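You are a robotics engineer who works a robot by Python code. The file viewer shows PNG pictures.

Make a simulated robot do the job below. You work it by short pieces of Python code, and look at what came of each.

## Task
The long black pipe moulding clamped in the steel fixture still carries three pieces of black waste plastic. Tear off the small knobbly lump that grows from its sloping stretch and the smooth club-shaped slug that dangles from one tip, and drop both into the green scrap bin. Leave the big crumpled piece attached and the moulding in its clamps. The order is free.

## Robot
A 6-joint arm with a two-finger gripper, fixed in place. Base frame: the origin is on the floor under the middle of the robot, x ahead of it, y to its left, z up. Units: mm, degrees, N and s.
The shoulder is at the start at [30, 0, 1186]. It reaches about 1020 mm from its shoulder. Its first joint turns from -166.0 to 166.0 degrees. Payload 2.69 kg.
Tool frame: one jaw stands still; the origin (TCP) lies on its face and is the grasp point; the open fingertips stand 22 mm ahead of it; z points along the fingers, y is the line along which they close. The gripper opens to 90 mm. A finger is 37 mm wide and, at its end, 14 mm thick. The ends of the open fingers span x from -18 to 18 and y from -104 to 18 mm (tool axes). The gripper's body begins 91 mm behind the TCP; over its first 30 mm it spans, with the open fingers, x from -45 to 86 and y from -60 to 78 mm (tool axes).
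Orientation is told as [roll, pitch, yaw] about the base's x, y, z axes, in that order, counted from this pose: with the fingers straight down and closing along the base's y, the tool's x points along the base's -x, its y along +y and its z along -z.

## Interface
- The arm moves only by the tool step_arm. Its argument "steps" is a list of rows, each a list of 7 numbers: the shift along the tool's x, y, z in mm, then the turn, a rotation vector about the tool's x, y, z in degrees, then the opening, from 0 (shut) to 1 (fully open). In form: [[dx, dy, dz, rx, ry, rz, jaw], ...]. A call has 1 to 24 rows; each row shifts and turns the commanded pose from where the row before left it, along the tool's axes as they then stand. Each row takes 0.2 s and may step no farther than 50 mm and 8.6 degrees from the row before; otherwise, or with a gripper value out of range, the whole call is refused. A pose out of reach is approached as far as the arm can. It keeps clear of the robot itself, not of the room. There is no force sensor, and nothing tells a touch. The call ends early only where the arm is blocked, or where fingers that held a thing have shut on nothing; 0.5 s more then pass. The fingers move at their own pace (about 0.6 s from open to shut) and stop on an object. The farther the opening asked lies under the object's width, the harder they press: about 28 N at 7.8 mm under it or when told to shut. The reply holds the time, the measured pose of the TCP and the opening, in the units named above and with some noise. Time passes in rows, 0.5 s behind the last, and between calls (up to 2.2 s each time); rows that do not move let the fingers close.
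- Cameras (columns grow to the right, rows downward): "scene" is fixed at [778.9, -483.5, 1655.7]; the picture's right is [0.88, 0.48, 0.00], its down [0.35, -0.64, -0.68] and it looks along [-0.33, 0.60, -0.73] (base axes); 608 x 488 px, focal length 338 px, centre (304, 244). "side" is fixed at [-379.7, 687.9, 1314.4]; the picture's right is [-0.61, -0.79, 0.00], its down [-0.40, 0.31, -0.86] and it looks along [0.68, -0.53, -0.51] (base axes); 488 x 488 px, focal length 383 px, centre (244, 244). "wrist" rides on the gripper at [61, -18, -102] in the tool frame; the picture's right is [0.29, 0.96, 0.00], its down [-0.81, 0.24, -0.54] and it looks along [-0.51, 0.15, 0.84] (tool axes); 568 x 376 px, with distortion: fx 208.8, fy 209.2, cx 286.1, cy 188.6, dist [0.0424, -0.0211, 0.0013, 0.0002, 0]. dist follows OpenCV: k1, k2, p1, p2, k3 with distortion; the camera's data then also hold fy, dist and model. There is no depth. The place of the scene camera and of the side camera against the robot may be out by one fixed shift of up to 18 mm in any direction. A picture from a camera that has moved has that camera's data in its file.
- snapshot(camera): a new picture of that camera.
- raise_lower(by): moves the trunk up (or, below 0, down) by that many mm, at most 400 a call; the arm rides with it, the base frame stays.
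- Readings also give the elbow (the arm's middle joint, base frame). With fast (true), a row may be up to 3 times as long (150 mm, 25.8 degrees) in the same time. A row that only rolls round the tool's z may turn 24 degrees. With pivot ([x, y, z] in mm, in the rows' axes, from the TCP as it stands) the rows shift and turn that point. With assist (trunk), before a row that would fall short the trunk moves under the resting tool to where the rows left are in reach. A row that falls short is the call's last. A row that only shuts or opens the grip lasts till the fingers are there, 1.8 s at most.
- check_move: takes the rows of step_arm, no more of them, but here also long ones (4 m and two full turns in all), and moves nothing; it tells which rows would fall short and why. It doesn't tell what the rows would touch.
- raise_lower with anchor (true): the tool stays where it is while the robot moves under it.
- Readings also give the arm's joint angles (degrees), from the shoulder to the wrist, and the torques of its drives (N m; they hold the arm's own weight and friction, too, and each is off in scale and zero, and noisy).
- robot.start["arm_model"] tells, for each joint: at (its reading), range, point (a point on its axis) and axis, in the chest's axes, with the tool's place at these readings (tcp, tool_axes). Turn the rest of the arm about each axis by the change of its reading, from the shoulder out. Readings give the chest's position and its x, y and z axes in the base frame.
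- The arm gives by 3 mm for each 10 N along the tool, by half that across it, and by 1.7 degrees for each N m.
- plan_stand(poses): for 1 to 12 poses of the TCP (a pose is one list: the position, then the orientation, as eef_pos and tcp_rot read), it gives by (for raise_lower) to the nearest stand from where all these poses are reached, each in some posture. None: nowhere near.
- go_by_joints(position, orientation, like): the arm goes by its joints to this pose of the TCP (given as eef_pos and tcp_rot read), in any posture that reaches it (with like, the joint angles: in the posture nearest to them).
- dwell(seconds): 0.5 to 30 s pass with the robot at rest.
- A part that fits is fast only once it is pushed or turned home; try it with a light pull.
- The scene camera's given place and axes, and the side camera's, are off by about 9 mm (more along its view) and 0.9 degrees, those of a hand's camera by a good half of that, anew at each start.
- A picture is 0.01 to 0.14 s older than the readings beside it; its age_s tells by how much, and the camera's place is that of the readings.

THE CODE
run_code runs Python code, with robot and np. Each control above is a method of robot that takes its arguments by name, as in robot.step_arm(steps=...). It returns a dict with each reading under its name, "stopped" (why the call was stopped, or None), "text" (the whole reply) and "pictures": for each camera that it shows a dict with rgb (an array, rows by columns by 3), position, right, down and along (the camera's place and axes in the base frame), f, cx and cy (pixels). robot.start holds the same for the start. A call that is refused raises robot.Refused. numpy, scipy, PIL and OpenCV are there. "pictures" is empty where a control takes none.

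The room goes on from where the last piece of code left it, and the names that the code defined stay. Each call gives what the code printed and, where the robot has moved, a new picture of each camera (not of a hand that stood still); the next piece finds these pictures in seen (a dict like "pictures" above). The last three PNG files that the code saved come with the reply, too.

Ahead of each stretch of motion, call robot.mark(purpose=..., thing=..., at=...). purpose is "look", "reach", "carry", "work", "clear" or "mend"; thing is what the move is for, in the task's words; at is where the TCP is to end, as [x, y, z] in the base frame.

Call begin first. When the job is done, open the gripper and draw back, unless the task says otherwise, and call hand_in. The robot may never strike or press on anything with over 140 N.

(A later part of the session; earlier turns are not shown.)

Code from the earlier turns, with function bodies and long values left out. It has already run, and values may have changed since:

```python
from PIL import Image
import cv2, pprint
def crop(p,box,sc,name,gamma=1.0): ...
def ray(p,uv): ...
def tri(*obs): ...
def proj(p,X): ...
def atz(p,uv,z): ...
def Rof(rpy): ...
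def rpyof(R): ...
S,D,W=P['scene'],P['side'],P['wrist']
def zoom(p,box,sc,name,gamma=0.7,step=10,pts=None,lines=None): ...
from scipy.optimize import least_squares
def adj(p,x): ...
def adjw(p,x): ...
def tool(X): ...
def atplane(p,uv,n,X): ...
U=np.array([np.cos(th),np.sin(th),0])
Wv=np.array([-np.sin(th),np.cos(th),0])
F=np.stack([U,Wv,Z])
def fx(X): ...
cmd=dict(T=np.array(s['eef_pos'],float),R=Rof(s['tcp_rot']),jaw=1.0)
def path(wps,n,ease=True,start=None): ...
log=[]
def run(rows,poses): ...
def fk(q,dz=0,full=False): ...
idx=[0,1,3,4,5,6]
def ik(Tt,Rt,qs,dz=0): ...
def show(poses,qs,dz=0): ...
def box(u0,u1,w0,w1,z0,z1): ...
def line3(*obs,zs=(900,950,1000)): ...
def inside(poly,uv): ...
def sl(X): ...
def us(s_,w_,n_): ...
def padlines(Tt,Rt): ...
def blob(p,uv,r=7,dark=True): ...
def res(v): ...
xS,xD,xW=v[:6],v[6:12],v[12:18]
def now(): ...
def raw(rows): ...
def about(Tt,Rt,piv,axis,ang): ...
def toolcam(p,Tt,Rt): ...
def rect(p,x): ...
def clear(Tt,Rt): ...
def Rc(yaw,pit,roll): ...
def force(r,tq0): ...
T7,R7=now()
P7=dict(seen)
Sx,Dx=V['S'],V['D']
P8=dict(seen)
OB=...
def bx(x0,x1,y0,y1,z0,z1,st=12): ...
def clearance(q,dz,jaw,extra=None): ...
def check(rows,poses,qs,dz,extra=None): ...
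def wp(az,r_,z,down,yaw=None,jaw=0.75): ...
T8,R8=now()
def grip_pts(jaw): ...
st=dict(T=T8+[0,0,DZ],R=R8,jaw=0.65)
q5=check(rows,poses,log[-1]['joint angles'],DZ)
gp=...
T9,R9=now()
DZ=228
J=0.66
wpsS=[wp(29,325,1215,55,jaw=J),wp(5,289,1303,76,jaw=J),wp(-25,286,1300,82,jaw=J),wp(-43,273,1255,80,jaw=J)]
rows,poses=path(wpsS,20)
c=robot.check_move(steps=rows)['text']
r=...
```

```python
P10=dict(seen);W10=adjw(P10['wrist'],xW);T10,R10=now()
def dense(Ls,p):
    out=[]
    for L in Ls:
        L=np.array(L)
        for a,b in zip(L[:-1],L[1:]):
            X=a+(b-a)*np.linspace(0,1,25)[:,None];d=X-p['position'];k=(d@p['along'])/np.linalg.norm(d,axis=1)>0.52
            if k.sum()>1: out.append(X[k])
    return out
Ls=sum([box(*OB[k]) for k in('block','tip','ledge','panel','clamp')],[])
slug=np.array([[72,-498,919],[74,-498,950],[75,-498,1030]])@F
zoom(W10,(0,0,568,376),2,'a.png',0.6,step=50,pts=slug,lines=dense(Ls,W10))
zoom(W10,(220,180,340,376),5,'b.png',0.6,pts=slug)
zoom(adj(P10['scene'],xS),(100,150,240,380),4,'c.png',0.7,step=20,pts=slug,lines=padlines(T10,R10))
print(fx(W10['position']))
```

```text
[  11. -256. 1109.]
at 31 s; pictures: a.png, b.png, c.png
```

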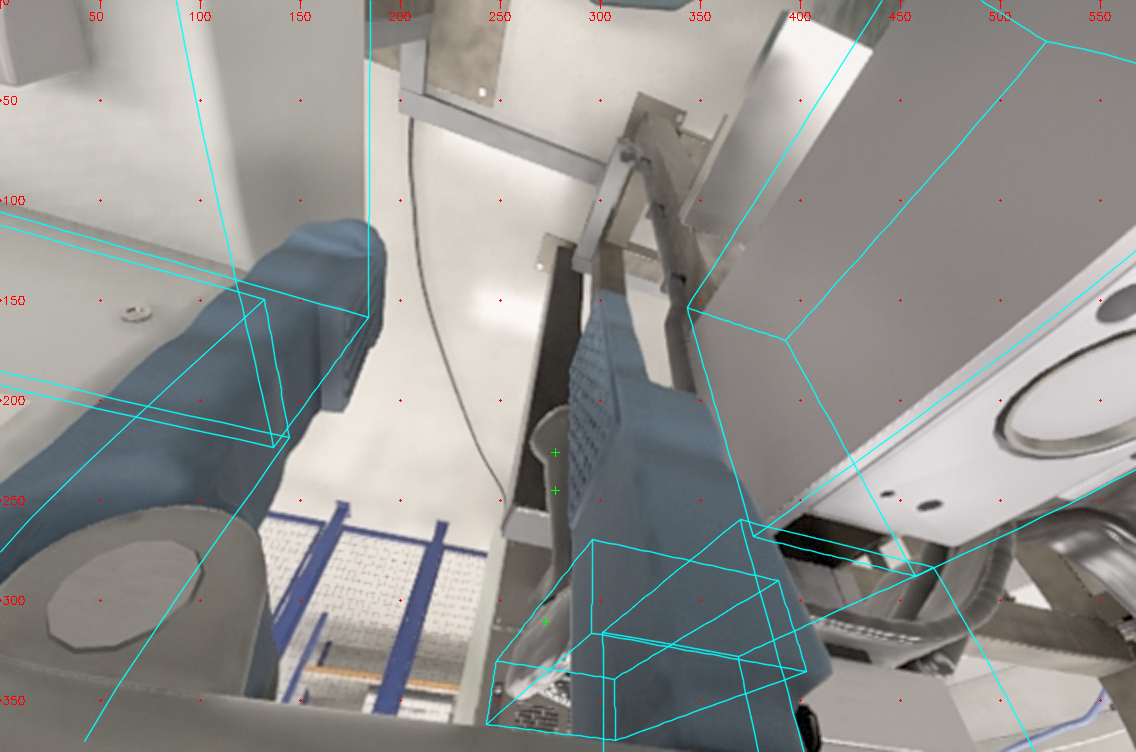

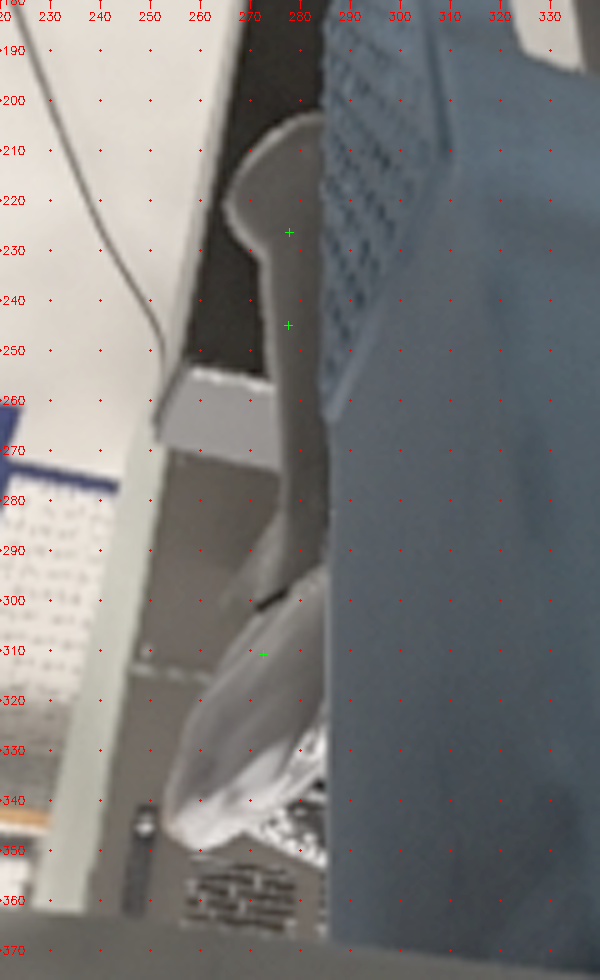

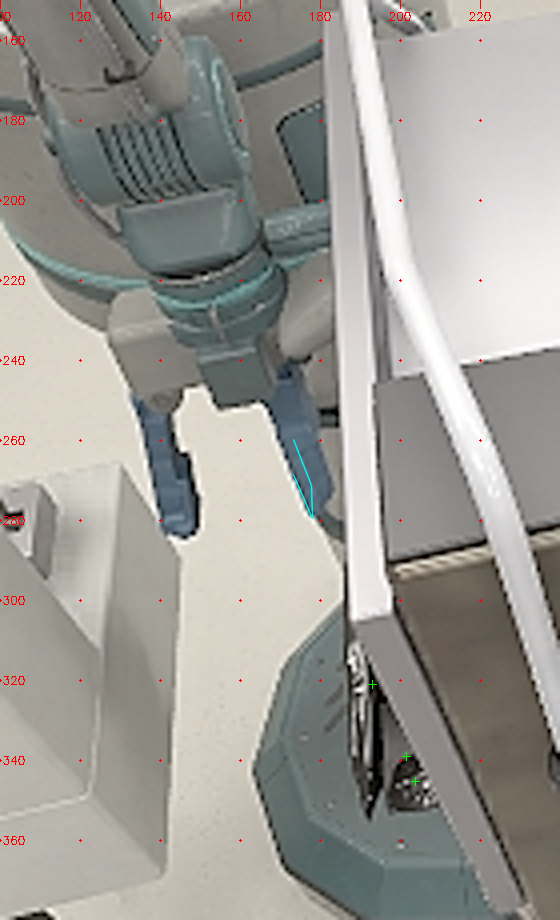

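```python
for n,a,b in[('bulb',(282,219),(340.5,161.5)),('bottom',(284,202.5),(340.5,166.5)),('waist',(283,234),(341,156.5)),('neck',(282,296),(343.5,133))]:
    X,e=tri((W10,a),(Dx,b));print(n,X,fx(X),e)
X,e=tri((W10,(254,345)),(Sx,(192,354)));print('tip far',fx(X),e)
print([fx(atplane(W10,q,Wv,Wv*-470)) for q in[(265,221),(272,232),(275,260),(277,285)]])
zoom(D,(315,105,365,175),14,'a.png',0.6,step=5)
```

```text
bulb [ 382.4 -290.6  925.6] [  73. -475.  926.] [3.2, 3.2]
bottom [ 367.6 -278.5  914. ] [  71. -456.  914.] [5.6, 5.6]
waist [ 388.7 -293.6  942.2] [  76. -481.  942.] [0.1, 0.1]
neck [ 387.9 -289.7 1019.6] [  78. -478. 1020.] [1.7, 1.7]
tip far [  75. -579. 1045.] [1.2, 1.2]
[array([  47., -470.,  938.]), array([  58., -470.,  952.]), array([  65., -470.,  988.]), array([  70., -470., 1015.])]
at 31 s; pictures: a.png
```

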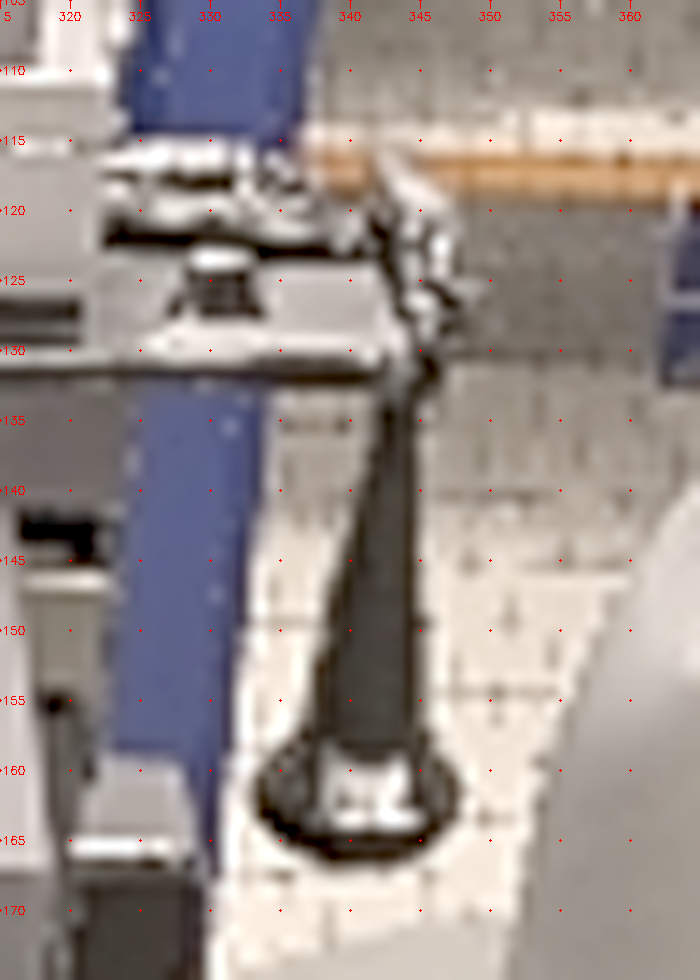

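```python
cmd.update(T=T10.copy())
OB['bulb']=(48,100,-520,-445,908,945)
J=0.72
wps=[wp(-47,250,1160,71,-44,0.66),wp(-47.5,232,1070,49,-37,J)]
rows,poses=path(wps,9)
check(rows,poses,log[-1]['joint angles'],DZ)
c=robot.check_move(steps=rows)['text'];print(c)
if c.startswith('every'):
    robot.mark(purpose="reach",thing="club-shaped slug",at=[392,-281,958])
    r=run(rows,poses)
```

```text
max step 28.0 6.4
[  34. -336. 1009.] [ 44.  56. 144.   0. -30.  -0.] 0 [(50, 'cam', 'torso'), (51, 'mov', 'ledge'), (55, 'mov', 'panel')]
[  27. -338.  982.] [ 45.  61. 142.  -0. -36.  -1.] 0 [(41, 'mov', 'ledge'), (45, 'body', 'tip'), (47, 'cam', 'torso')]
[  22. -342.  957.] [ 46.  67. 140.  -1. -42.  -2.] 0 [(37, 'mov', 'ledge'), (43, 'body', 'tip'), (45, 'cam', 'torso')]
[  20. -348.  936.] [ 47.  71. 138.  -1. -48.  -2.] 0 [(34, 'mov', 'ledge'), (43, 'body', 'tip'), (46, 'cam', 'torso')]
[  21. -357.  920.] [ 47.  75. 136.  -2. -53.  -2.] 0 [(34, 'mov', 'ledge'), (41, 'body', 'tip'), (47, 'mov', 'panel')]
[  25. -370.  908.] [ 47.  78. 134.  -3. -59.  -3.] 0 [(37, 'mov', 'ledge'), (42, 'body', 'tip'), (45, 'fore', 'torso')]
[  30. -385.  900.] [ 47.  81. 132.  -4. -65.  -4.] 0 [(39, 'fix', 'bulb'), (41, 'elbow', 'panel'), (41, 'fore', 'torso')]
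[  37. -400.  893.] [ 47.  85. 129.  -6. -72.  -5.] 0 [(28, 'fix', 'bulb'), (37, 'fore', 'torso'), (38, 'elbow', 'panel')]
[  40. -407.  890.] [ 47.  86. 128.  -7. -75.  -6.] 0 [(23, 'fix', 'bulb'), (36, 'elbow', 'panel'), (36, 'fore', 'torso')]
every row is in reach
time_s: 33.0
eef_pos: [312.4, -263.9, 891.8]
tcp_rot: [0.0, -40.8, -37.3]
opening: 62.9
joint angles: [47.3, 85.8, 0.0, 128.6, -6.7, -75.1, -5.9]
joint torques: [0.53, -17.94, -0.57, 3.96, -0.23, -0.76, 0.19]
elbow: [306.3, -299.9, 1404.7]
joints allow a turn about the tool's z of: [170.0, -160.0]
trunk travel left (down, up): [-485.0, 55.0]
chest position: [3.1, -2.1, 1412.7]
chest axes: [[1.0, 0.0, -0.0022], [0.0, 1.0, 0.0019], [0.0022, -0.0019, 1.0]]
stopped None cmd [ 311.4 -265.   890.4] [  0. -41. -37.]
at 33 s; pictures: scene, wrist, side
```

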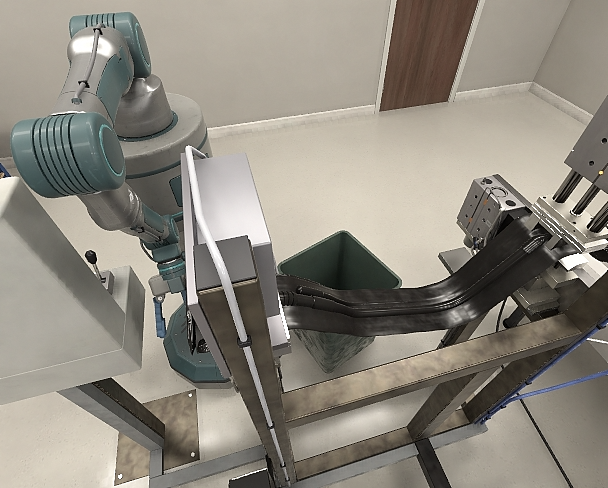

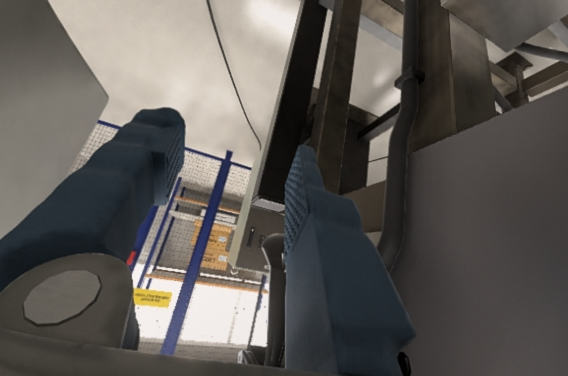

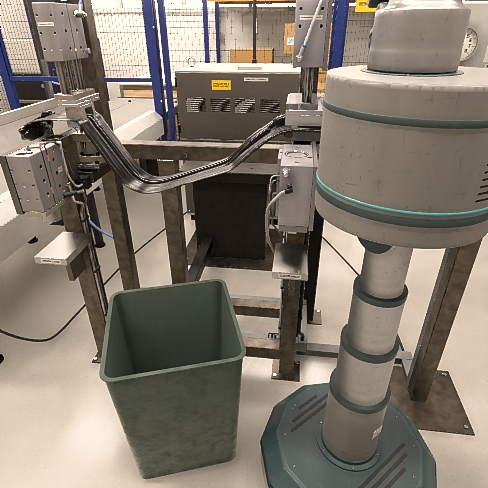

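```python
P11=dict(seen);W11=adjw(P11['wrist'],xW);T11,R11=now()
slug=np.array([[74,-475,926],[76,-478,958],[78,-478,1020]])@F
zoom(W11,(220,210,330,376),6,'a.png',0.5,pts=slug)
Ls=sum([box(*OB[k]) for k in('block','ledge')],[])
zoom(W11,(0,0,568,376),2,'b.png',0.6,step=50,pts=slug,lines=dense(Ls,W11))
zoom(adj(P11['scene'],xS),(130,230,230,380),7,'c.png',0.7,step=10,pts=slug,lines=padlines(T11,R11))
print(fx(W11['position']))
```

```text
[   2. -297.  927.]
at 33 s; pictures: a.png, b.png, c.png
```

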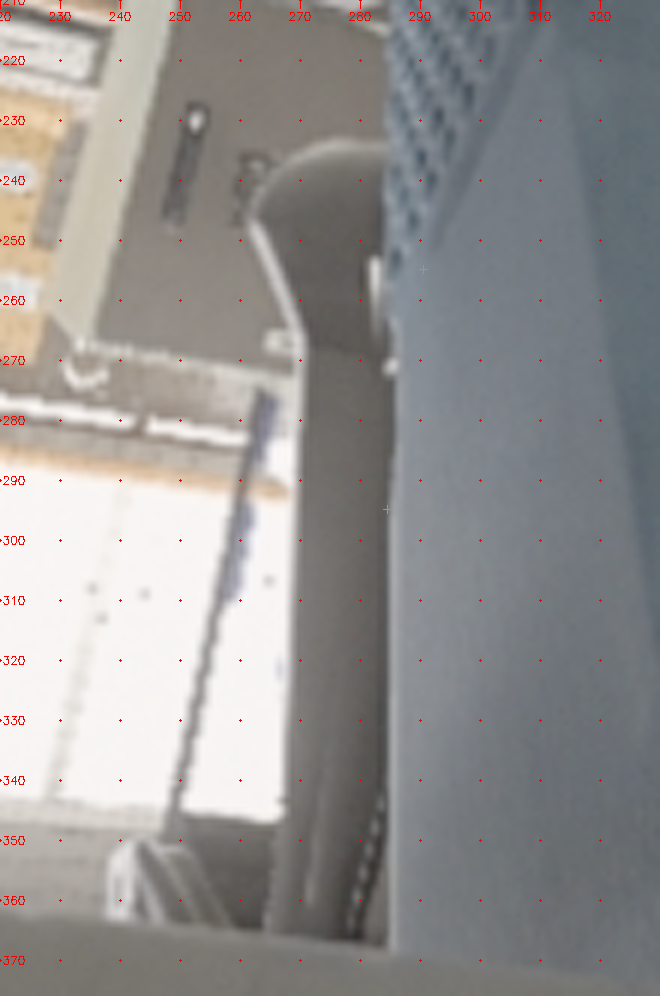

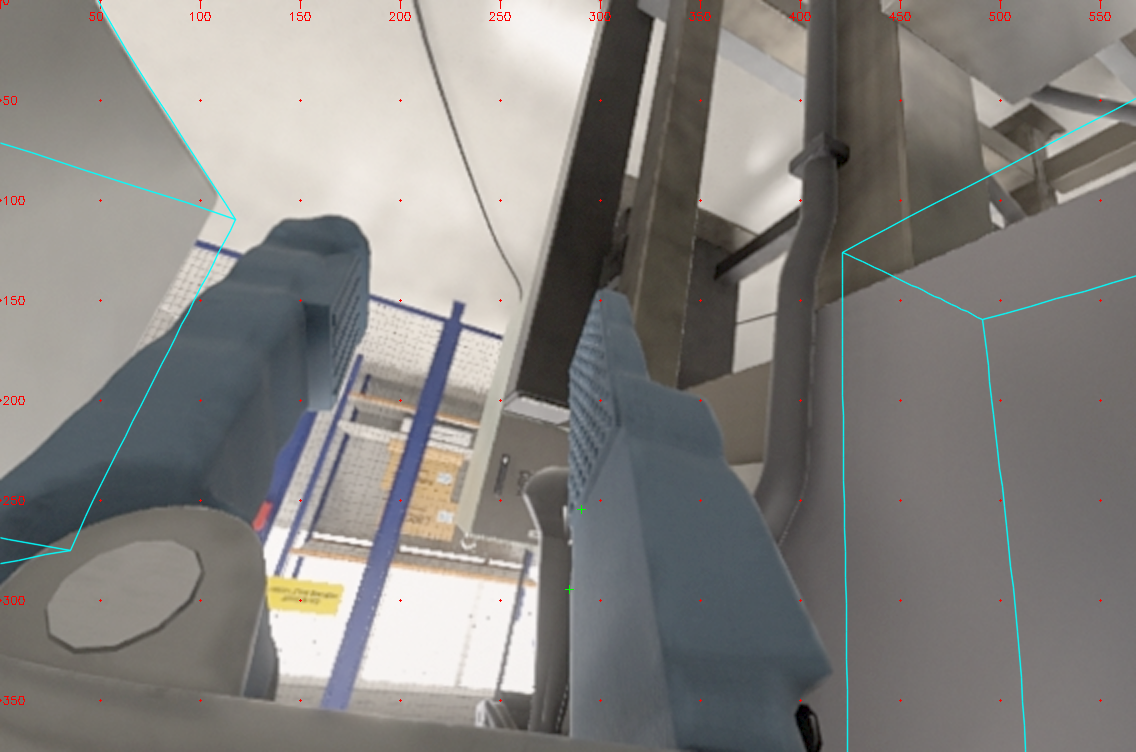

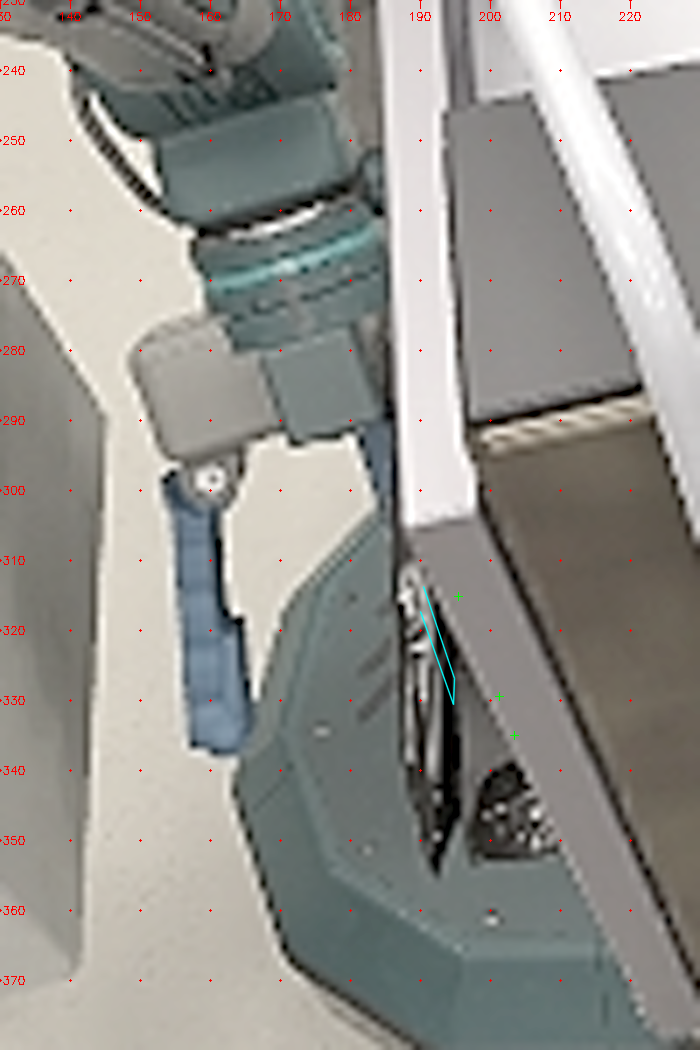

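```python
silS=[(Dx,[(342.3,131),(341.8,136),(340.5,141),(338.7,148),(337.2,156),(334,159),(333,162),(334.5,165),(340,167),(346,165.5),(348,162),(347,158.5),(345.3,155.5),(345.2,145),(345,136),(346,131)]),
(W10,[(284,202.5),(277,204),(270,210),(265,219),(266,225),(272,232),(274,252),(276.5,275),(276,283),(262,305),(330,305),(330,195),(290,202)]),
(W11,[(284,233.3),(276,233),(268,236),(263,241),(261.5,247),(266,257),(270.5,267),(269.5,290),(267.5,335),(264,364),(260,400),(272,400),(280,364),(285,342),(330,340),(330,233)]),
(Sx,[(197,352.5),(198,345),(201,339),(196,322),(186,320),(186,290),(230,290),(230,353),(209,352.5)])]
g=np.mgrid[35:115:1.,-540:-430:1.,890:1030:4].reshape(3,-1).T;G=g@F
ok=np.ones(len(G),bool)
for p,poly in silS: ok&=inside(poly,proj(p,G))
Hg=g[ok]
im=np.full((760,1440,3),255,np.uint8)
for i,z in enumerate((906,914,922,930,938,946,954,962,974,986,998,1010)):
    h=Hg[Hg[:,2]==z];ox=(i%6)*240;oy=(i//6)*380+20
    if len(h): print(z,h.min(0)[:2],h.max(0)[:2],h.mean(0).round(1)[:2])
    for x in h: cv2.circle(im,(int(ox+(x[0]-35)*3),int(oy+(x[1]+540)*3)),2,(0,0,0),-1)
    for w_ in range(-540,-430,20): cv2.line(im,(ox,oy+(w_+540)*3),(ox+230,oy+(w_+540)*3),(255,0,0),1);cv2.putText(im,str(w_),(ox,oy+(w_+540)*3-2),0,0.35,(255,0,0),1)
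    for u_ in range(50,110,10): cv2.putText(im,str(u_),(ox+(u_-35)*3-8,oy+345),0,0.35,(0,0,255),1)
    cv2.putText(im,'z=%d'%z,(ox+90,oy-4),0,0.5,(0,0,255),1)
Image.fromarray(im).save('a.png')
```

```text
906 [  76. -515.] [  92. -489.] [  83.6 -503.7]
914 [  57. -520.] [  96. -458.] [  77.5 -491.7]
922 [  59. -522.] [  98. -434.] [  79.7 -479.7]
930 [  60. -524.] [ 100. -431.] [  80.  -472.6]
938 [  56. -528.] [ 100. -431.] [  78.9 -469.2]
946 [  59. -531.] [  97. -431.] [  78.1 -468.1]
954 [  63. -532.] [  93. -431.] [  78.3 -468.1]
962 [  66. -528.] [  92. -431.] [  78.8 -466.8]
974 [  68. -518.] [  91. -432.] [  78.8 -465.5]
986 [  69. -510.] [  85. -452.] [  77.2 -478.1]
998 [  70. -505.] [  82. -456.] [  76.1 -478.8]
1010 [  71. -503.] [  81. -460.] [  76.  -479.7]
at 33 s; pictures: a.png
```

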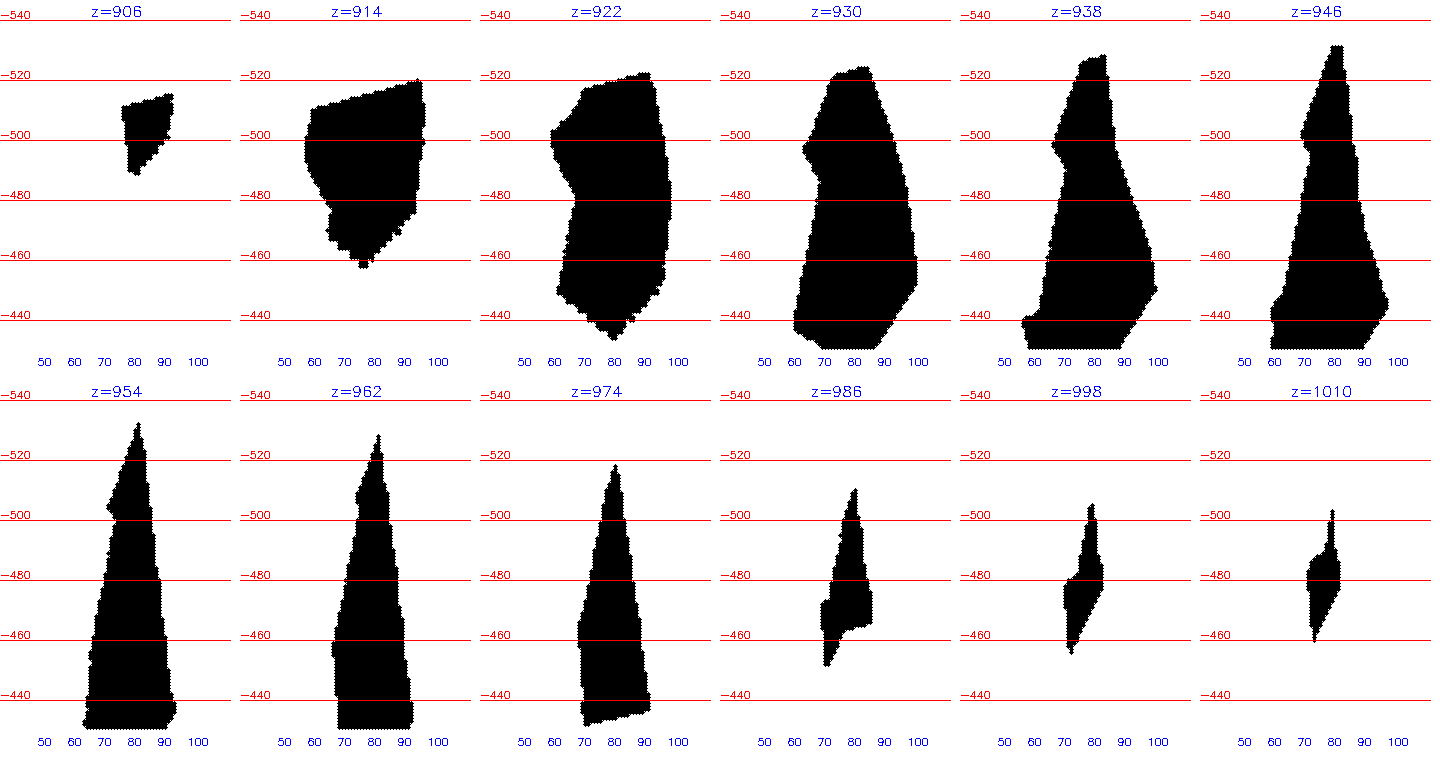

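```python
for n,a,b in[('bulb left',(265,221),(261.5,247)),('waist left',(272,232),(270.5,267))]:
    X,e=tri((W10,a),(W11,b));print(n,fx(X),e)
obs=[(Dx,[(334,159),(333,162),(334.5,165),(340,167),(346,165.5),(348,162),(347,158.5)],'b'),(W10,[(284,202.5),(277,204),(270,210),(265,219),(266,225)],'b'),(W11,[(284,233.3),(276,233),(268,236),(263,241),(261.5,247)],'b'),(Sx,[(197.5,351),(198,345),(201,339.5),(204,352.8),(209,352.5)],'b'),
(Dx,[(340.5,141),(338.7,148),(337.5,154),(345.3,154),(345.2,145),(345,136),(341.8,136)],'s'),(W10,[(273,240),(274,252),(276.5,275)],'s'),(W11,[(270.3,272),(269.5,290),(267.5,335),(264,364),(280,364),(285,342)],'s')]
def rs(v):
    c=v[:3];ab=v[3:6];r=[]
    for p,pts,k in obs:
        for uv in pts:
            o,d=ray(p,uv);o=F@o;d=F@d;wt=1.
            if p is Dx: o=o+[v[6],0,v[7]];wt=0.6
            if p is Sx: wt=0.4
            if k=='b':
                o2=(o-c)/ab;d2=d/ab;d2/=np.linalg.norm(d2);m=o2-(o2@d2)*d2;L=np.linalg.norm(m)
                r.append(wt*(L-1)/np.linalg.norm(m/L/ab))
            else:
                a=np.array([v[8],v[9],950]);e=np.array([v[10],v[11],1]);nn=np.cross(d,e);nn/=np.linalg.norm(nn)
                t=np.linalg.lstsq(np.stack([e,-d],1),o-a,rcond=None)[0][0]
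                r.append(wt*(abs((o-a)@nn)-(v[12]+v[13]*t)))
    return np.r_[r,v[6]/3,v[7]/3,(ab[0]-ab[1])/6]
f=least_squares(rs,[74,-485,920,23,23,15,0,0,76,-485,0,0,12,-0.1]);print(f.x.round(2),np.abs(f.fun).max().round(1),f.cost)
```

```text
bulb left [  50. -487.  924.] [0.1, 0.1]
waist left [  62. -487.  939.] [0.1, 0.1]
[  74.69 -481.13  919.9    24.27   36.72   12.69   -0.36   -4.61   74.89 -482.16    0.02    0.08   11.81   -0.12] 6.3 33.11684184026163
at 33 s; pictures: none, as the robot has not moved
```

```python
OB.pop('bulb',None);cmd.update(T=T11.copy())
SC=F.T@np.array([75,-484,955.])
a_=np.linspace(0,6.28,36)
prof=[(907,8,12),(912,19,28),(922,25,36),(930,20,31),(939,13,22),(960,11,19),(980,9,16),(1000,6,13),(1020,5,14),(1028,5,20)]
SP=np.array([[75+a*np.cos(t),-484+b*np.sin(t),z] for z,a,b in prof for t in a_])@F
def slugclear(Tn,Rn,jaw):
    X=(SP-Tn)@Rn;o=90*jaw
    return [round(float(np.linalg.norm(np.maximum(np.abs(X-c)-h,0),axis=1).min()),1) for c,h in[([1,6,-34],[19,6,56]),([1,-o-9,-34],[19,9,56])]]
def sp(down,yaw,y,zt,dz=0,jaw=0.75):
    Rt=Rc(yaw,down-90,0);return (SC+[0,0,dz]-Rt@np.array([0,y,zt]),Rt,jaw)
w1=sp(37,-28.5,-32,0,0);d1=np.array([np.cos(np.radians(-28.5)),np.sin(np.radians(-28.5)),0])
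w1=(w1[0]-48*d1+[0,0,-68],w1[1],0.75)
w2=sp(24,-27.5,-31,0,0);w2=(w2[0]-19*d1+[0,0,-34],w2[1],0.75)
wps=[w1,w2,sp(14,-27.5,-25,4,-1,0.68)]
rows,poses=path(wps,11)
check(rows,poses,log[-1]['joint angles'],DZ)
print([slugclear(a,b,q[6]) for (a,b),q in zip(poses,rows)])
print(robot.check_move(steps=rows+[[0,-11,0,0,0,0,0.5],[20,0,0,0,0,0,0.5]])['text'])
```

```text
max step 15.6 4.3
[  47. -409.  890.] [ 46.  87. 128.  -7. -76.  -6.] 0 [(32, 'lever', 'block'), (36, 'fore', 'torso'), (40, 'wrist', 'torso')]
[  61. -413.  887.] [ 45.  88. 126.  -9. -78.  -7.] 0 [(26, 'lever', 'block'), (34, 'fore', 'torso'), (39, 'wrist', 'torso')]
[  75. -418.  884.] [ 44.  90. 124. -10. -82.  -8.] 0 [(15, 'lever', 'block'), (33, 'fore', 'torso'), (38, 'wrist', 'torso')]
[  87. -425.  885.] [ 43.  91. 123. -11. -85.  -8.] 0 [(9, 'lever', 'block'), (33, 'fore', 'torso'), (37, 'wrist', 'torso')]
[  94. -433.  890.] [ 42.  92. 122. -12. -88.  -8.] 0 [(5, 'lever', 'block'), (33, 'fore', 'torso'), (34, 'elbow', 'cyl')]
[  98. -442.  900.] [ 43.  93. 121. -13. -92.  -8.] 0 [(5, 'lever', 'block'), (33, 'fore', 'torso'), (35, 'elbow', 'cyl')]
[  99. -451.  912.] [ 43.  93. 121. -14. -96.  -9.] 0 [(7, 'lever', 'block'), (34, 'fore', 'torso'), (36, 'body', 'tip')]
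[  99. -459.  925.] [  44.   93.  120.  -15. -100.   -9.] 0 [(10, 'lever', 'block'), (28, 'body', 'tip'), (35, 'fore', 'torso')]
[  98. -465.  939.] [  45.   94.  120.  -17. -103.  -10.] 0 [(14, 'lever', 'block'), (20, 'body', 'tip'), (36, 'fore', 'torso')]
[  98. -470.  950.] [  45.   94.  119.  -18. -106.  -10.] 0 [(13, 'body', 'tip'), (16, 'lever', 'block'), (29, 'lever', 'tip')]
[  97. -472.  955.] [  45.   94.  119.  -18. -107.  -10.] 0 [(10, 'body', 'tip'), (16, 'lever', 'block'), (27, 'lever', 'tip')]
[[35.0, 76.5], [31.8, 63.1], [28.5, 49.2], [26.2, 36.4], [21.7, 25.2], [13.2, 15.9], [6.9, 8.9], [4.2, 10.1], [1.7, 10.0], [4.2, 10.6], [5.5, 13.2]]
every row is in reach
at 33 s; pictures: scene, wrist, side
```

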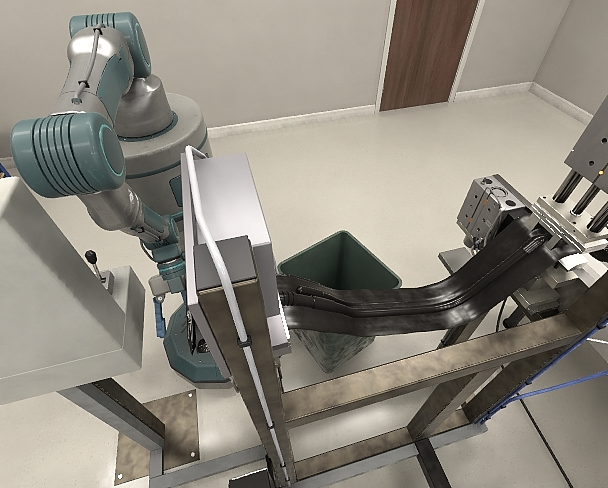

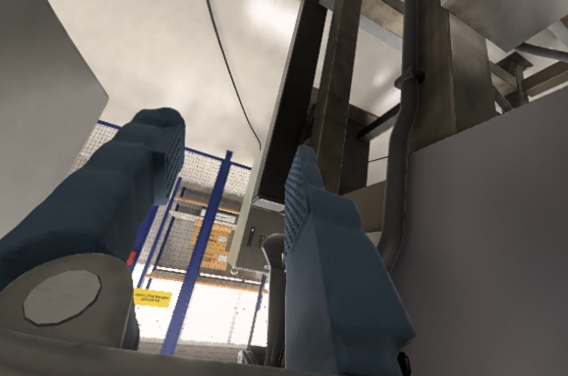

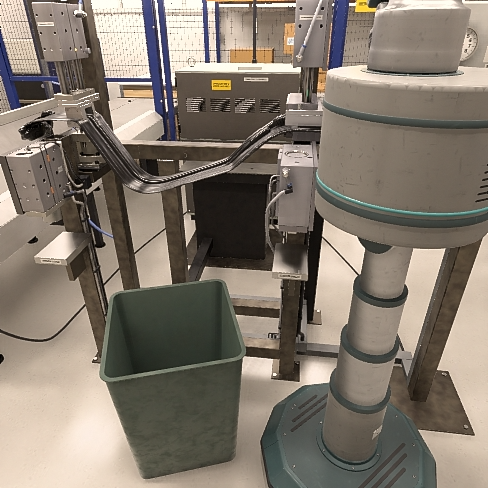

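```python
def sp2(down,yaw,y,back,dz,jaw):
    Rt=Rc(yaw,down-90,0);d1=np.array([np.cos(np.radians(yaw)),np.sin(np.radians(yaw)),0])
    return (SC-y*Rt[:,1]-back*d1+[0,0,dz],Rt,jaw)
wps=[sp2(41,-28,-24,62,-68,0.75),sp2(32,-23.5,-32,33,-57,0.75)]
rows,poses=path(wps,6)
check(rows,poses,log[-1]['joint angles'],DZ)
print([slugclear(a,b,q[6]) for (a,b),q in zip(poses,rows)])
print('block edge',[fx(atz(W10,q,z)) for q in[(378,265),(568,128)] for z in(994,1000)])
mn=min(clearance(ik(a,b,log[-1]['joint angles'],DZ)[0],DZ,0.75)[0][0] for a,b in poses)
if mn>12:
    robot.mark(purpose="reach",thing="club-shaped slug",at=sp2(14,-27,-13,4,0,0)[0].round(0).tolist())
    r=run(rows,poses)
```

```text
max step 14.7 4.5
[  50. -408.  890.] [ 46.  87. 127.  -8. -76.  -7.] 0 [(32, 'lever', 'block'), (34, 'fore', 'torso'), (39, 'wrist', 'torso')]
[  64. -411.  887.] [ 46.  88. 126. -10. -79.  -8.] 0 [(25, 'lever', 'block'), (32, 'fore', 'torso'), (36, 'wrist', 'torso')]
[  76. -416.  887.] [ 45.  90. 125. -12. -82. -10.] 0 [(19, 'lever', 'block'), (31, 'fore', 'torso'), (35, 'wrist', 'torso')]
[  84. -424.  889.] [ 46.  91. 123. -15. -84. -11.] 0 [(18, 'lever', 'block'), (32, 'fore', 'torso'), (37, 'wrist', 'torso')]
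[  90. -435.  895.] [ 47.  92. 122. -18. -87. -12.] 0 [(20, 'lever', 'block'), (36, 'fore', 'torso'), (39, 'elbow', 'panel')]
[  92. -441.  898.] [ 47.  92. 121. -20. -89. -13.] 0 [(22, 'lever', 'block'), (34, 'elbow', 'panel'), (38, 'fore', 'torso')]
[[35.2, 73.8], [32.3, 59.9], [29.1, 46.9], [23.6, 34.5], [16.1, 23.8], [11.2, 19.1]]
block edge [array([ 165., -424.,  994.]), array([ 157., -415., 1000.]), array([ 170., -257.,  994.]), array([ 162., -257., 1000.])]
time_s: 34.6
eef_pos: [371.5, -253.3, 897.0]
tcp_rot: [0.2, -57.7, -23.7]
opening: 65.9
joint angles: [47.9, 92.0, 0.0, 121.3, -20.3, -88.9, -13.0]
joint torques: [0.87, -17.69, -0.71, 2.63, -0.57, -1.17, 0.22]
elbow: [302.3, -301.1, 1360.5]
joints allow a turn about the tool's z of: [180.0, -160.0]
trunk travel left (down, up): [-485.0, 55.0]
chest position: [3.2, -2.2, 1412.7]
chest axes: [[1.0, 0.0, -0.0022], [0.0, 1.0, 0.0019], [0.0022, -0.0019, 1.0]]
stopped None cmd [ 372.7 -253.6  898. ] [ -0.  -58.  -23.5]
at 35 s; pictures: scene, wrist, side
```

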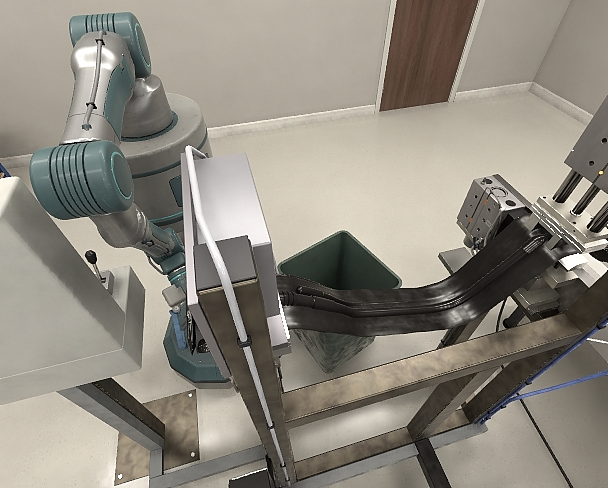

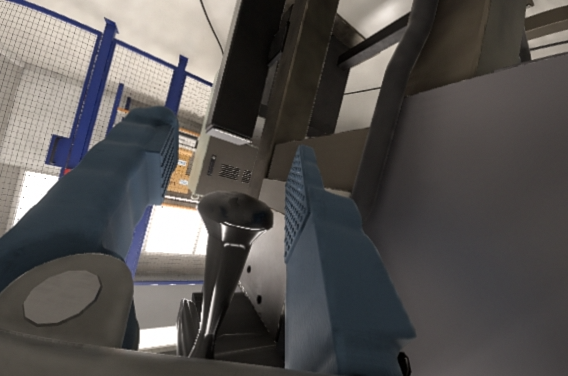

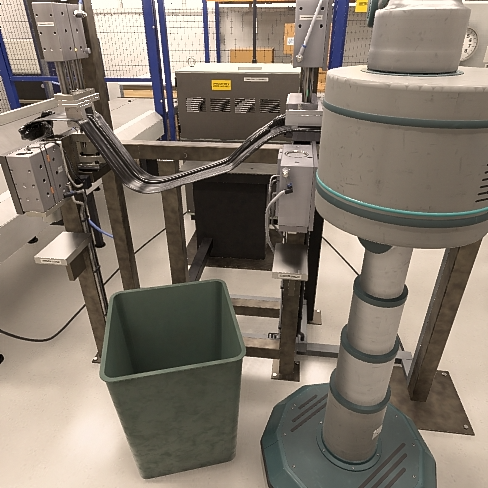

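```python
P12=dict(seen);W12=adjw(P12['wrist'],xW);T12,R12=now()
zoom(W12,(160,170,320,376),5,'a.png',0.5,lines=[SP[i*36:(i+1)*36] for i in(2,4,6,8)])
zoom(W12,(160,170,320,376),5,'b.png',0.45)
print(fx(W12['position']))
```

```text
[  25. -340.  899.]
at 35 s; pictures: a.png, b.png
```

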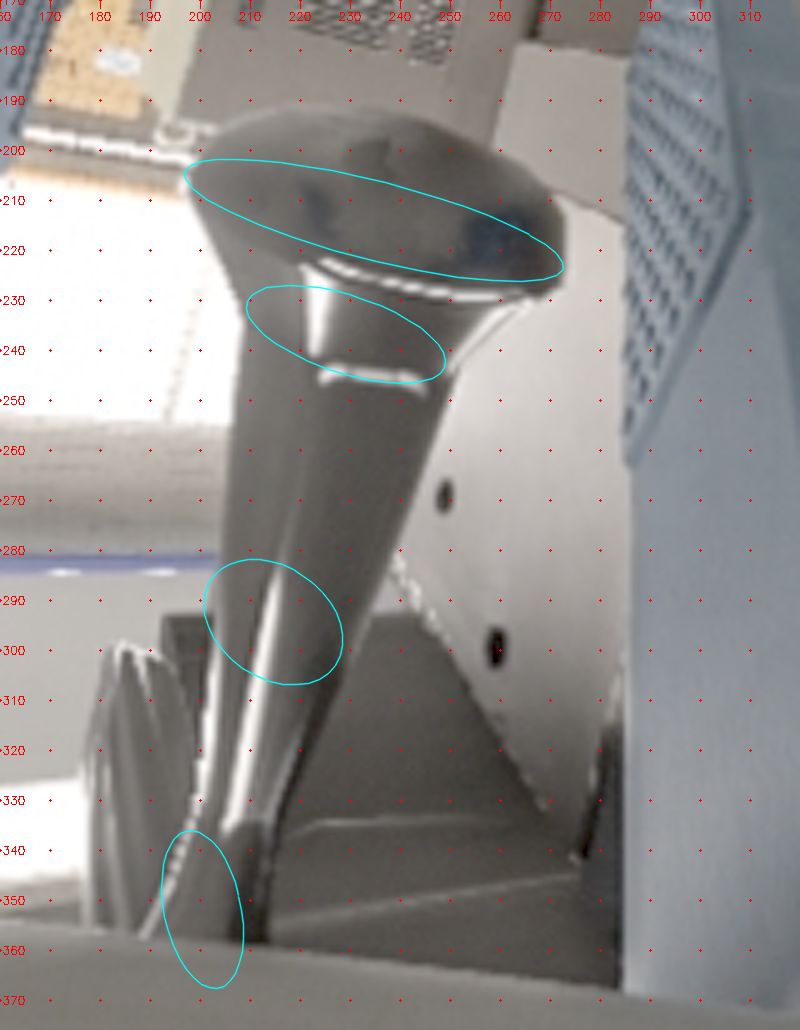

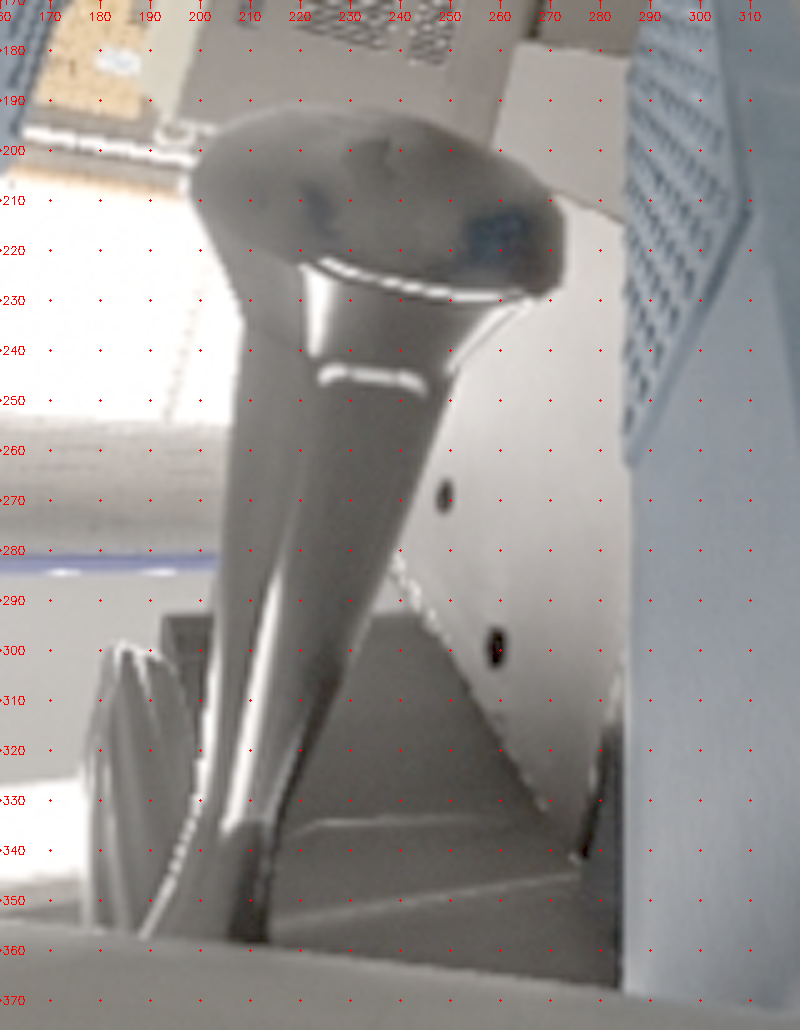

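```python
cmd.update(T=T12.copy())
SC=F.T@np.array([76.3,-484,955.]);SP=SP+1.3*U
wps=[sp2(25,-24,-33,20,-36,0.8),sp2(18,-25,-31,9,-12,0.78),sp2(14.5,-26.5,-24,4,0,0.68),sp2(13.5,-28,-15,3,2,0.55)]
rows,poses=path(wps,9)
check(rows,poses,log[-1]['joint angles'],DZ)
sc=[slugclear(a,b,q[6]) for (a,b),q in zip(poses,rows)];print(sc)
c=robot.check_move(steps=rows)['text'];print(c)
mn=min(clearance(ik(a,b,log[-1]['joint angles'],DZ)[0],DZ,0.75)[0][0] for a,b in poses)
if mn>=7 and np.min(sc[:-2])>1.5 and c.startswith('every'):
    robot.mark(purpose="reach",thing="club-shaped slug",at=poses[-1][0].round(0).tolist())
    r=run(rows+[[0,0,0,0,0,0,0.0]],poses)
```

```text
max step 10.4 2.6
[  93. -442.  900.] [ 47.  92. 121. -20. -90. -13.] 0 [(22, 'lever', 'block'), (34, 'elbow', 'panel'), (37, 'fore', 'torso')]
[  96. -447.  908.] [ 47.  93. 121. -20. -93. -13.] 0 [(20, 'lever', 'block'), (37, 'body', 'tip'), (37, 'fore', 'torso')]
[  99. -452.  916.] [ 47.  93. 120. -20. -95. -12.] 0 [(18, 'lever', 'block'), (32, 'body', 'tip'), (37, 'fore', 'torso')]
[ 101. -456.  925.] [ 46.  93. 120. -20. -98. -12.] 0 [(17, 'lever', 'block'), (28, 'body', 'tip'), (37, 'fore', 'torso')]
[ 102. -460.  933.] [  46.   93.  120.  -20. -100.  -12.] 0 [(17, 'lever', 'block'), (23, 'body', 'tip'), (36, 'fore', 'torso')]
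[ 102. -464.  942.] [  46.   93.  120.  -20. -103.  -12.] 0 [(17, 'body', 'tip'), (18, 'lever', 'block'), (35, 'lever', 'tip')]
[ 101. -469.  951.] [  46.   93.  120.  -20. -105.  -11.] 0 [(12, 'body', 'tip'), (19, 'lever', 'block'), (29, 'lever', 'tip')]
[  94. -474.  956.] [  46.   93.  119.  -19. -107.  -11.] 0 [(9, 'body', 'tip'), (21, 'lever', 'block'), (25, 'lever', 'tip')]
[  90. -477.  957.] [  47.   94.  119.  -19. -107.  -10.] 0 [(9, 'body', 'tip'), (22, 'lever', 'block'), (23, 'lever', 'tip')]
[[9.1, 18.8], [5.7, 13.6], [6.0, 11.9], [6.3, 11.7], [5.9, 11.6], [4.5, 12.5], [6.3, 11.3], [3.3, 13.5], [0.9, 13.6]]
every row is in reach
time_s: 37.4
eef_pos: [394.9, -277.1, 955.0]
tcp_rot: [1.3, -76.1, -29.3]
opening: 30.3
joint angles: [46.8, 93.5, 0.0, 119.5, -19.3, -107.5, -10.3]
joint torques: [2.61, -20.14, -0.08, 0.69, 2.88, -2.16, -0.07]
elbow: [305.6, -293.8, 1349.4]
joints allow a turn about the tool's z of: [80.0, -160.0]
trunk travel left (down, up): [-485.0, 55.0]
chest position: [2.9, -1.8, 1413.6]
chest axes: [[1.0, 0.0001, -0.0027], [-0.0001, 1.0, 0.0008], [0.0027, -0.0008, 1.0]]
stopped None cmd [ 395.5 -280.5  957. ] [  0.  -76.5 -28. ]
at 37 s; pictures: scene, wrist, side
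```

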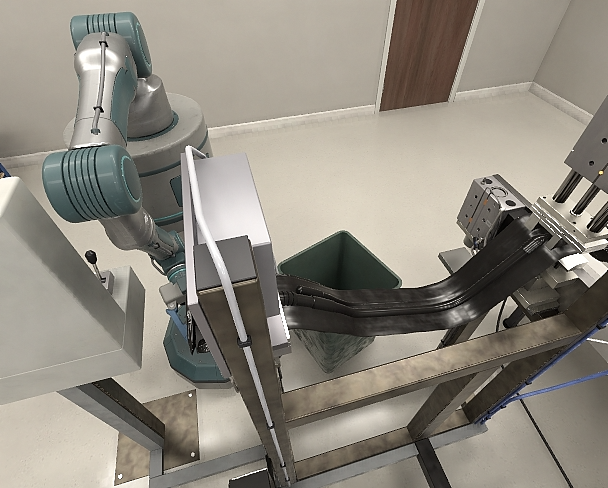

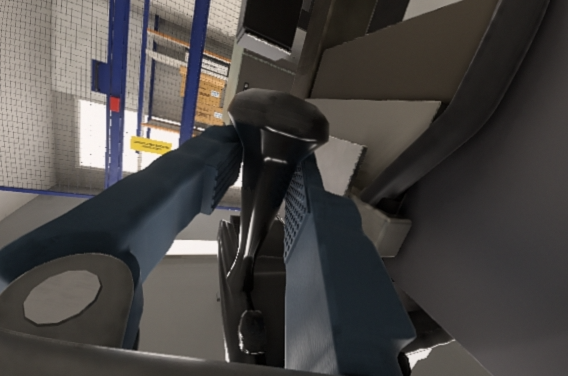

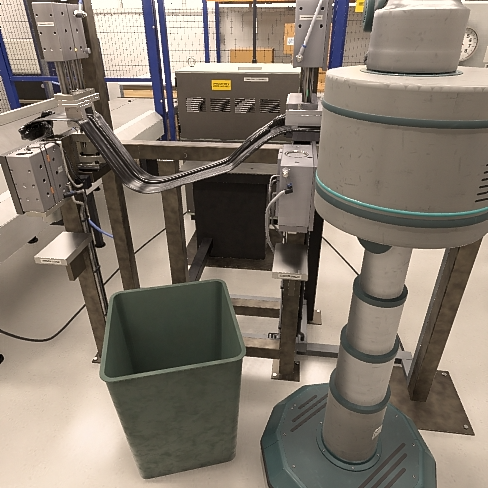

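```python
P13=dict(seen);Tc2,Rc2=now()
free2=np.array([0.5,-17.8,0,2.4,-0.5,-1.3,0.2])
print('F before (u,w,z)',(F@force(log[-1],free2)).round(1))
rows,poses=path([(cmd['T']-4*U+[0,0,-13],cmd['R'],0.0)],4,ease=False)
robot.mark(purpose="work",thing="club-shaped slug",at=poses[-1][0].round(0).tolist())
r=run(rows,poses)
T14,R14=now();print(F@(T14-Tc2),'F',(F@force(r,free2)).round(1))
```

```text
F before (u,w,z) [-5.9 -4.8  0.2]
max step 3.4 0.0
time_s: 38.5
eef_pos: [394.9, -277.1, 954.7]
tcp_rot: [-0.6, -77.0, -27.6]
opening: 30.3
joint angles: [46.7, 94.0, 0.0, 118.5, -19.0, -107.9, -10.4]
joint torques: [6.09, -6.19, -0.51, 1.09, 7.85, 6.31, 0.08]
elbow: [304.8, -291.1, 1345.6]
joints allow a turn about the tool's z of: [80.0, -160.0]
trunk travel left (down, up): [-485.0, 55.0]
chest position: [0.9, 2.7, 1413.2]
chest axes: [[1.0, 0.0004, -0.001], [-0.0004, 1.0, -0.0021], [0.001, 0.0021, 1.0]]
stopped None cmd [ 392.6 -283.3  944. ] [  0.  -76.5 -28. ]
[ 0.   0.  -0.3] F [-14.1 -10.  -36.9]
at 38 s; pictures: scene, wrist, side
```

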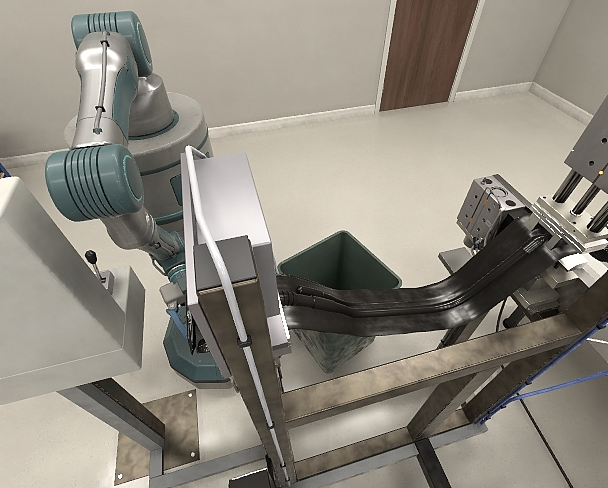

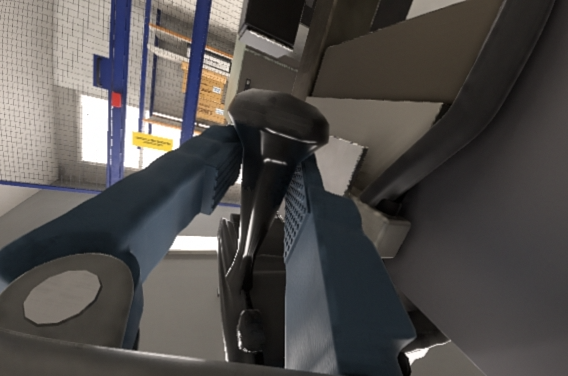

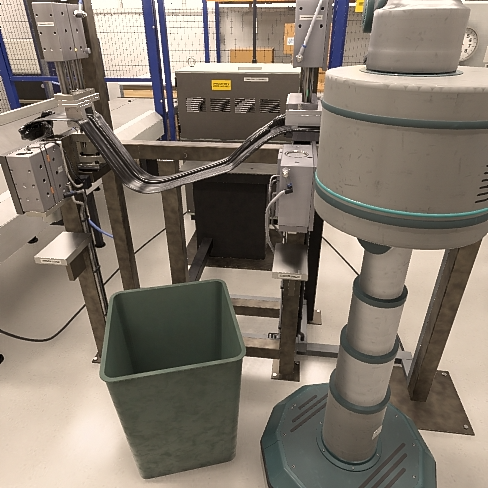

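```python
rows,poses=path([(cmd['T']-12*U+[0,0,-2],Rc(-30.5,-76.5,0),0.0)],4,ease=False)
check(rows,poses,log[-1]['joint angles'],DZ)
robot.mark(purpose="work",thing="club-shaped slug",at=poses[-1][0].round(0).tolist())
r=run(rows,poses)
T14,R14=now();print(F@(T14-Tc2),'F',(F@force(r,free2)).round(1))
```

```text
max step 3.0 0.6
[  83. -477.  944.] [  48.   95.  117.  -19. -107.  -11.] 0 [(22, 'body', 'tip'), (25, 'lever', 'block'), (32, 'elbow', 'panel')]
[  80. -477.  943.] [  48.   96.  117.  -19. -107.  -10.] 0 [(23, 'body', 'tip'), (26, 'lever', 'block'), (31, 'elbow', 'panel')]
[  77. -477.  943.] [  48.   96.  117.  -19. -107.  -10.] 0 [(23, 'body', 'tip'), (27, 'lever', 'block'), (30, 'elbow', 'panel')]
[  74. -477.  942.] [  48.   96.  117.  -18. -108.  -10.] 0 [(24, 'body', 'tip'), (28, 'lever', 'block'), (29, 'elbow', 'panel')]
time_s: 39.9
eef_pos: [394.6, -277.2, 954.6]
tcp_rot: [3.0, -77.8, -32.0]
opening: 30.3
joint angles: [46.1, 94.6, 0.0, 118.7, -18.0, -109.8, -9.2]
joint torques: [5.52, -19.34, -0.27, 0.05, 4.04, -1.29, -0.23]
elbow: [307.8, -288.4, 1342.3]
joints allow a turn about the tool's z of: [70.0, -160.0]
trunk travel left (down, up): [-482.0, 58.0]
chest position: [4.4, -0.4, 1412.5]
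chest axes: [[1.0, -0.0015, -0.0033], [0.0015, 1.0, -0.0001], [0.0033, 0.0, 1.0]]
stopped in row 4: the arm was blocked; the commanded pose is now the measured one
stopped stopped in row 4: the arm was blocked; the commanded pose is now the measured one cmd [ 384.  -291.6  942. ] [  0.  -76.5 -30.5]
[-0.28526778  0.13646353 -0.4       ] F [-11.6  -7.1  -3.9]
at 40 s; pictures: scene, wrist, side
```

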